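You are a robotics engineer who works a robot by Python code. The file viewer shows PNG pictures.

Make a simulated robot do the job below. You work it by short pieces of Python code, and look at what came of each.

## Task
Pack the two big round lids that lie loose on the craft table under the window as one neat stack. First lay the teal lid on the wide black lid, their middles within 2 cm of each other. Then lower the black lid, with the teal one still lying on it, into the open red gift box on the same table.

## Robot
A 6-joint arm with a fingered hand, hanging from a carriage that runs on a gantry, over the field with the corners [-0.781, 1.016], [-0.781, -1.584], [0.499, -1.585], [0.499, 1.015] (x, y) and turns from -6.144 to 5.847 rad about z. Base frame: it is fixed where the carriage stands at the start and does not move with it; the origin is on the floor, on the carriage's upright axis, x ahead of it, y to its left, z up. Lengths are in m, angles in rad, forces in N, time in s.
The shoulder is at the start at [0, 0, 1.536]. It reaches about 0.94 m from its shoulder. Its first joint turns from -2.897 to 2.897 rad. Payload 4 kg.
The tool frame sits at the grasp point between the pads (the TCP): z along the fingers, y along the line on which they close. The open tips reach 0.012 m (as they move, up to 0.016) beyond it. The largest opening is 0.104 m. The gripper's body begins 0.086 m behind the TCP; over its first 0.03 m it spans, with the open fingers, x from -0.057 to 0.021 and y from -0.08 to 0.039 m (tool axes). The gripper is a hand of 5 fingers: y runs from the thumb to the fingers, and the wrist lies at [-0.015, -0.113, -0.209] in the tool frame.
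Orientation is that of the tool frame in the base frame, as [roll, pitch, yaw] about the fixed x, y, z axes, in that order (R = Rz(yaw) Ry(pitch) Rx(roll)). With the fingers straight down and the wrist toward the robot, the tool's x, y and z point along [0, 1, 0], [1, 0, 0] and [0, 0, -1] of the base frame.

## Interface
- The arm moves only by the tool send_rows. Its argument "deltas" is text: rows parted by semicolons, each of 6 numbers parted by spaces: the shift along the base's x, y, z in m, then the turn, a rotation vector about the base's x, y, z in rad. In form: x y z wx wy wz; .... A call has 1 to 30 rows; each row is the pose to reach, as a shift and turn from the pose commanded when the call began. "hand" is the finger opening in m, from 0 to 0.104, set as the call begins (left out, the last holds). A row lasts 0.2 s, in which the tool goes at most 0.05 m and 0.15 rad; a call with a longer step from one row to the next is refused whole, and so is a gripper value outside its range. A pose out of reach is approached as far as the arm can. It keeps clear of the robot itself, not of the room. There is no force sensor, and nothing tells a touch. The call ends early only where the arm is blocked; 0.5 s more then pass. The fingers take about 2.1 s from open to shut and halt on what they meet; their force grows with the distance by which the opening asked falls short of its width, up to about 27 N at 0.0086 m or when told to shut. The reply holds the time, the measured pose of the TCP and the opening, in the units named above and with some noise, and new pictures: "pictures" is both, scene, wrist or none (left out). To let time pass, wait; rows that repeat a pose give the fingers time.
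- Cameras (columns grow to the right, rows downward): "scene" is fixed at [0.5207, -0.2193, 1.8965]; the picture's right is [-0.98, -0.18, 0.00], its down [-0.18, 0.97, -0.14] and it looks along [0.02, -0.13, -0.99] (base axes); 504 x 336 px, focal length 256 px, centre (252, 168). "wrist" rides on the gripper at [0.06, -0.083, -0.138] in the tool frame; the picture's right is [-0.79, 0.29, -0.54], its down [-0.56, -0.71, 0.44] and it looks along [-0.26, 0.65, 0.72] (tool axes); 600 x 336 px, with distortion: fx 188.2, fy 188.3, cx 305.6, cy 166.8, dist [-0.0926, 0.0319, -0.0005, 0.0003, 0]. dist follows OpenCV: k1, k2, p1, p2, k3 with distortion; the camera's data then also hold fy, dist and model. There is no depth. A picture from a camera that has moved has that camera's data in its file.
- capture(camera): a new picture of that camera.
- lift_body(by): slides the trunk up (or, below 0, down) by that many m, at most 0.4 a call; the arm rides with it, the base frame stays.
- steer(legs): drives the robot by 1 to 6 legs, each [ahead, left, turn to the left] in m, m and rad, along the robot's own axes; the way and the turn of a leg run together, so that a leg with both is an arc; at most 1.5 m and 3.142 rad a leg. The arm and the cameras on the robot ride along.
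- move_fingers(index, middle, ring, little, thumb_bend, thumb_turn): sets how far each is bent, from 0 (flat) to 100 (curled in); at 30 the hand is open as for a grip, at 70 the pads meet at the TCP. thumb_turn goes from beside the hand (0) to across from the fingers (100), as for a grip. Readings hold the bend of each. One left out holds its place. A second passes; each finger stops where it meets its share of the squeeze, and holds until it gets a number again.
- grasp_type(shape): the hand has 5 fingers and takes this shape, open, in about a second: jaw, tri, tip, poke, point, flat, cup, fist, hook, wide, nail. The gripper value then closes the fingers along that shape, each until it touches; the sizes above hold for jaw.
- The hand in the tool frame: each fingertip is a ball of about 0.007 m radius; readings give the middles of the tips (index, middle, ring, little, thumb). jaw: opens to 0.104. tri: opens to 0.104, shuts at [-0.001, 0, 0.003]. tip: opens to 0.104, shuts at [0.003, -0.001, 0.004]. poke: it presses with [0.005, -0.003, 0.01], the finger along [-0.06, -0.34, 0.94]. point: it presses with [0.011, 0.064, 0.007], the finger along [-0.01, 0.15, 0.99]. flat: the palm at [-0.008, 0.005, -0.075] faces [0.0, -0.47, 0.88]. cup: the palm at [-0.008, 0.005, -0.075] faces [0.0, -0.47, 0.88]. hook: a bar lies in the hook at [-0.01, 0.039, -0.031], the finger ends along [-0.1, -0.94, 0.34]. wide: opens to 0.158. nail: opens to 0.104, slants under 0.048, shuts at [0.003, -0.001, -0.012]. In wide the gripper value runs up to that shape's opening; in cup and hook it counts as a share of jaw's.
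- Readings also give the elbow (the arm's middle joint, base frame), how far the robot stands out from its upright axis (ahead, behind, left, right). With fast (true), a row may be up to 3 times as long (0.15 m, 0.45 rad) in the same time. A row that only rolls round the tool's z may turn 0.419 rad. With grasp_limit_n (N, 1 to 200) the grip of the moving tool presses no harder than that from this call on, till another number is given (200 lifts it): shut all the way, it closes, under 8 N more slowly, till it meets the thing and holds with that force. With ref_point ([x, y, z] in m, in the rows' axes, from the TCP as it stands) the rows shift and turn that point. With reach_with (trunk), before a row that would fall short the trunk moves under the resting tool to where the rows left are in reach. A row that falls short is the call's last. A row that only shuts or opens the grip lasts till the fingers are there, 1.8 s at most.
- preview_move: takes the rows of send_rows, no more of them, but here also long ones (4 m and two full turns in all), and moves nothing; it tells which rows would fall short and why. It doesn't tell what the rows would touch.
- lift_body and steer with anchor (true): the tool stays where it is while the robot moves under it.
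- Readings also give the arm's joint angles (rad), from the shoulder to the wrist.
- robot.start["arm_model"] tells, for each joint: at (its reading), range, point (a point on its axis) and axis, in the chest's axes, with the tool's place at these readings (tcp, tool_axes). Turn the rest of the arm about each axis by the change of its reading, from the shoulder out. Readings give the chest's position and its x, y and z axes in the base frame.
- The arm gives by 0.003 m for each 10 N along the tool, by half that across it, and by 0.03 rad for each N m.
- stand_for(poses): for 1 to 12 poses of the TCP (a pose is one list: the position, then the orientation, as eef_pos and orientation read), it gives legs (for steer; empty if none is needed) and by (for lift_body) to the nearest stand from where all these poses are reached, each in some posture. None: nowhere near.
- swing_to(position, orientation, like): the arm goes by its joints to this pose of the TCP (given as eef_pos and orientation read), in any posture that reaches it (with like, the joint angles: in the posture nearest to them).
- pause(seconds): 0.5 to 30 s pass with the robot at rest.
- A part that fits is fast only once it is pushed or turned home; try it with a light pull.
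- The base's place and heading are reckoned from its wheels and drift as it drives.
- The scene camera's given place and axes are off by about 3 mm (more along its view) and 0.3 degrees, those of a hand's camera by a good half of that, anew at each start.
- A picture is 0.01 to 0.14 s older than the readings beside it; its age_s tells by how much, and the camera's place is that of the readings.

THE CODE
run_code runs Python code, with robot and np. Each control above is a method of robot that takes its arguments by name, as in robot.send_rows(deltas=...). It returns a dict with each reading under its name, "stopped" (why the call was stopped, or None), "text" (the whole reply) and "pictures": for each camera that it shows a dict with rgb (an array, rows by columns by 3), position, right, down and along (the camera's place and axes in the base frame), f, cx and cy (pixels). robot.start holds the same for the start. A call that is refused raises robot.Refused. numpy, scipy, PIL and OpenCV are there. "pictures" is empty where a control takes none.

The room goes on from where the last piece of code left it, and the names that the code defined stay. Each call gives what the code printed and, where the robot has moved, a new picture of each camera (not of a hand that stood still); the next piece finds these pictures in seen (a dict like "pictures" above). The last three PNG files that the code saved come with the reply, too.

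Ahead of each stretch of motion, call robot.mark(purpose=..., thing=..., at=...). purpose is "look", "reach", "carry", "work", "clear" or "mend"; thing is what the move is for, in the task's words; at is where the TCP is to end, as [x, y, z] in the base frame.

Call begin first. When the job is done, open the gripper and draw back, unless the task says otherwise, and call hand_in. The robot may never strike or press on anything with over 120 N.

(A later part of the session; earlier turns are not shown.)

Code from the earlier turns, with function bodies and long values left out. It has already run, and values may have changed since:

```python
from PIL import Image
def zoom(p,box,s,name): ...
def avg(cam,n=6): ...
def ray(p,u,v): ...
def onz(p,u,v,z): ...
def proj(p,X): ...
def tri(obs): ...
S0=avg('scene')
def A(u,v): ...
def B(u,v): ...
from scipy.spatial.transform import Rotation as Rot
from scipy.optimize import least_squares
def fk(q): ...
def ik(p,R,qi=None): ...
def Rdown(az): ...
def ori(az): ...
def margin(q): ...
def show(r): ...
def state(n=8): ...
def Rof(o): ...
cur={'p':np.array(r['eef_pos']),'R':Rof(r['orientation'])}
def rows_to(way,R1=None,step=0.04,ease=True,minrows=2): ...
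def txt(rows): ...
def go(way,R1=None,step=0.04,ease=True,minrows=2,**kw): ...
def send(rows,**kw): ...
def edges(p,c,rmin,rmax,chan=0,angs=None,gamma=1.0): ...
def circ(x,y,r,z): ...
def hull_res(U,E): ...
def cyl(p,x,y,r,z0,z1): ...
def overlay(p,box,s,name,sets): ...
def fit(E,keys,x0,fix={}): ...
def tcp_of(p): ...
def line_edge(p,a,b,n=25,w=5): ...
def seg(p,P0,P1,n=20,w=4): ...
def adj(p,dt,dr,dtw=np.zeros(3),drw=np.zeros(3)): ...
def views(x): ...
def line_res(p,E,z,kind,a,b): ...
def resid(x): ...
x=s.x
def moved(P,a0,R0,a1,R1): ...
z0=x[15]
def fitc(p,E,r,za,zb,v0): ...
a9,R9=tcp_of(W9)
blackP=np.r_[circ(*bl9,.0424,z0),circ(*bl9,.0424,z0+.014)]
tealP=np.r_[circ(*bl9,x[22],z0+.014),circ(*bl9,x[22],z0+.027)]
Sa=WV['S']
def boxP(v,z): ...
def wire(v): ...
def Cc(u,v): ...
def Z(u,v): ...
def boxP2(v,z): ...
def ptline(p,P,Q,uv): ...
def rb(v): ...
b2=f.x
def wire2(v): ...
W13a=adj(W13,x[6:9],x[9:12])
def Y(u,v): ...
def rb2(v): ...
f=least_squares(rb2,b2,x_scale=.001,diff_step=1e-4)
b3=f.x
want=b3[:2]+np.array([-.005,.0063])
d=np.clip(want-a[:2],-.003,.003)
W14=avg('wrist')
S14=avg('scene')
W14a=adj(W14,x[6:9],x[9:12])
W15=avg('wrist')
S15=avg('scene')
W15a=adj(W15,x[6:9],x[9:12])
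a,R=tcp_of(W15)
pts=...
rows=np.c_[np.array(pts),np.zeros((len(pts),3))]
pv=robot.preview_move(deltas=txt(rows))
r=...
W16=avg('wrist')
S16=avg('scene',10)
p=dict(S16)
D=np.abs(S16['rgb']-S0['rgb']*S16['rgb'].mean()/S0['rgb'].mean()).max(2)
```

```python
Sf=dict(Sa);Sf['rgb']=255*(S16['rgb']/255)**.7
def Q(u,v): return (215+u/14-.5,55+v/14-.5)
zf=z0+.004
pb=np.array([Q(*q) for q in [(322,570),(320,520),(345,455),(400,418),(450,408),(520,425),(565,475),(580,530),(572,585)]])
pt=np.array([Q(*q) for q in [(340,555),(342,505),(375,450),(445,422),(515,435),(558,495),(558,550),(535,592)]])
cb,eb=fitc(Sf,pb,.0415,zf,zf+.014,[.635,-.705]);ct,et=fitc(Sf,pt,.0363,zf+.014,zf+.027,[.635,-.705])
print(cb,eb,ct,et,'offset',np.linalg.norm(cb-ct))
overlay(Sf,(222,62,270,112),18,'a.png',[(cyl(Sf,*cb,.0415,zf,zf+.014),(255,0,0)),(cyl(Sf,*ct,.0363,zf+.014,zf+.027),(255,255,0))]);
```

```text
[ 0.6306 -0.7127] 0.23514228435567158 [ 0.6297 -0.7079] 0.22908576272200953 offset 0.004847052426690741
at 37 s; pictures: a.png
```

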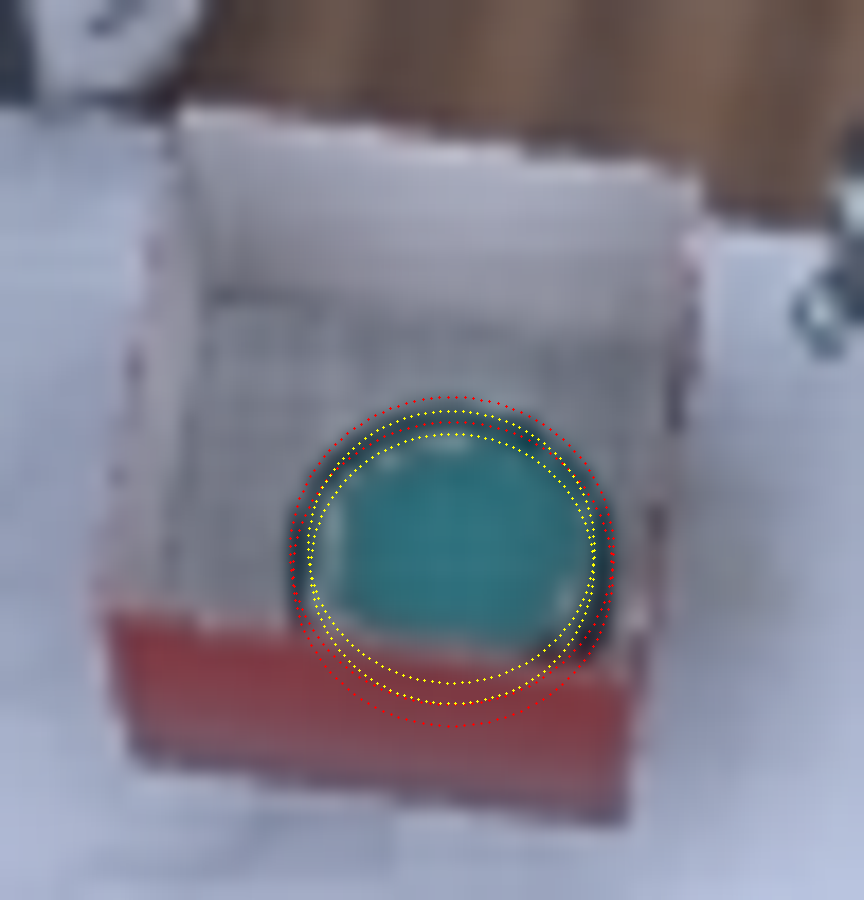

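Request:
hand_in()

```text
Handed in.
```

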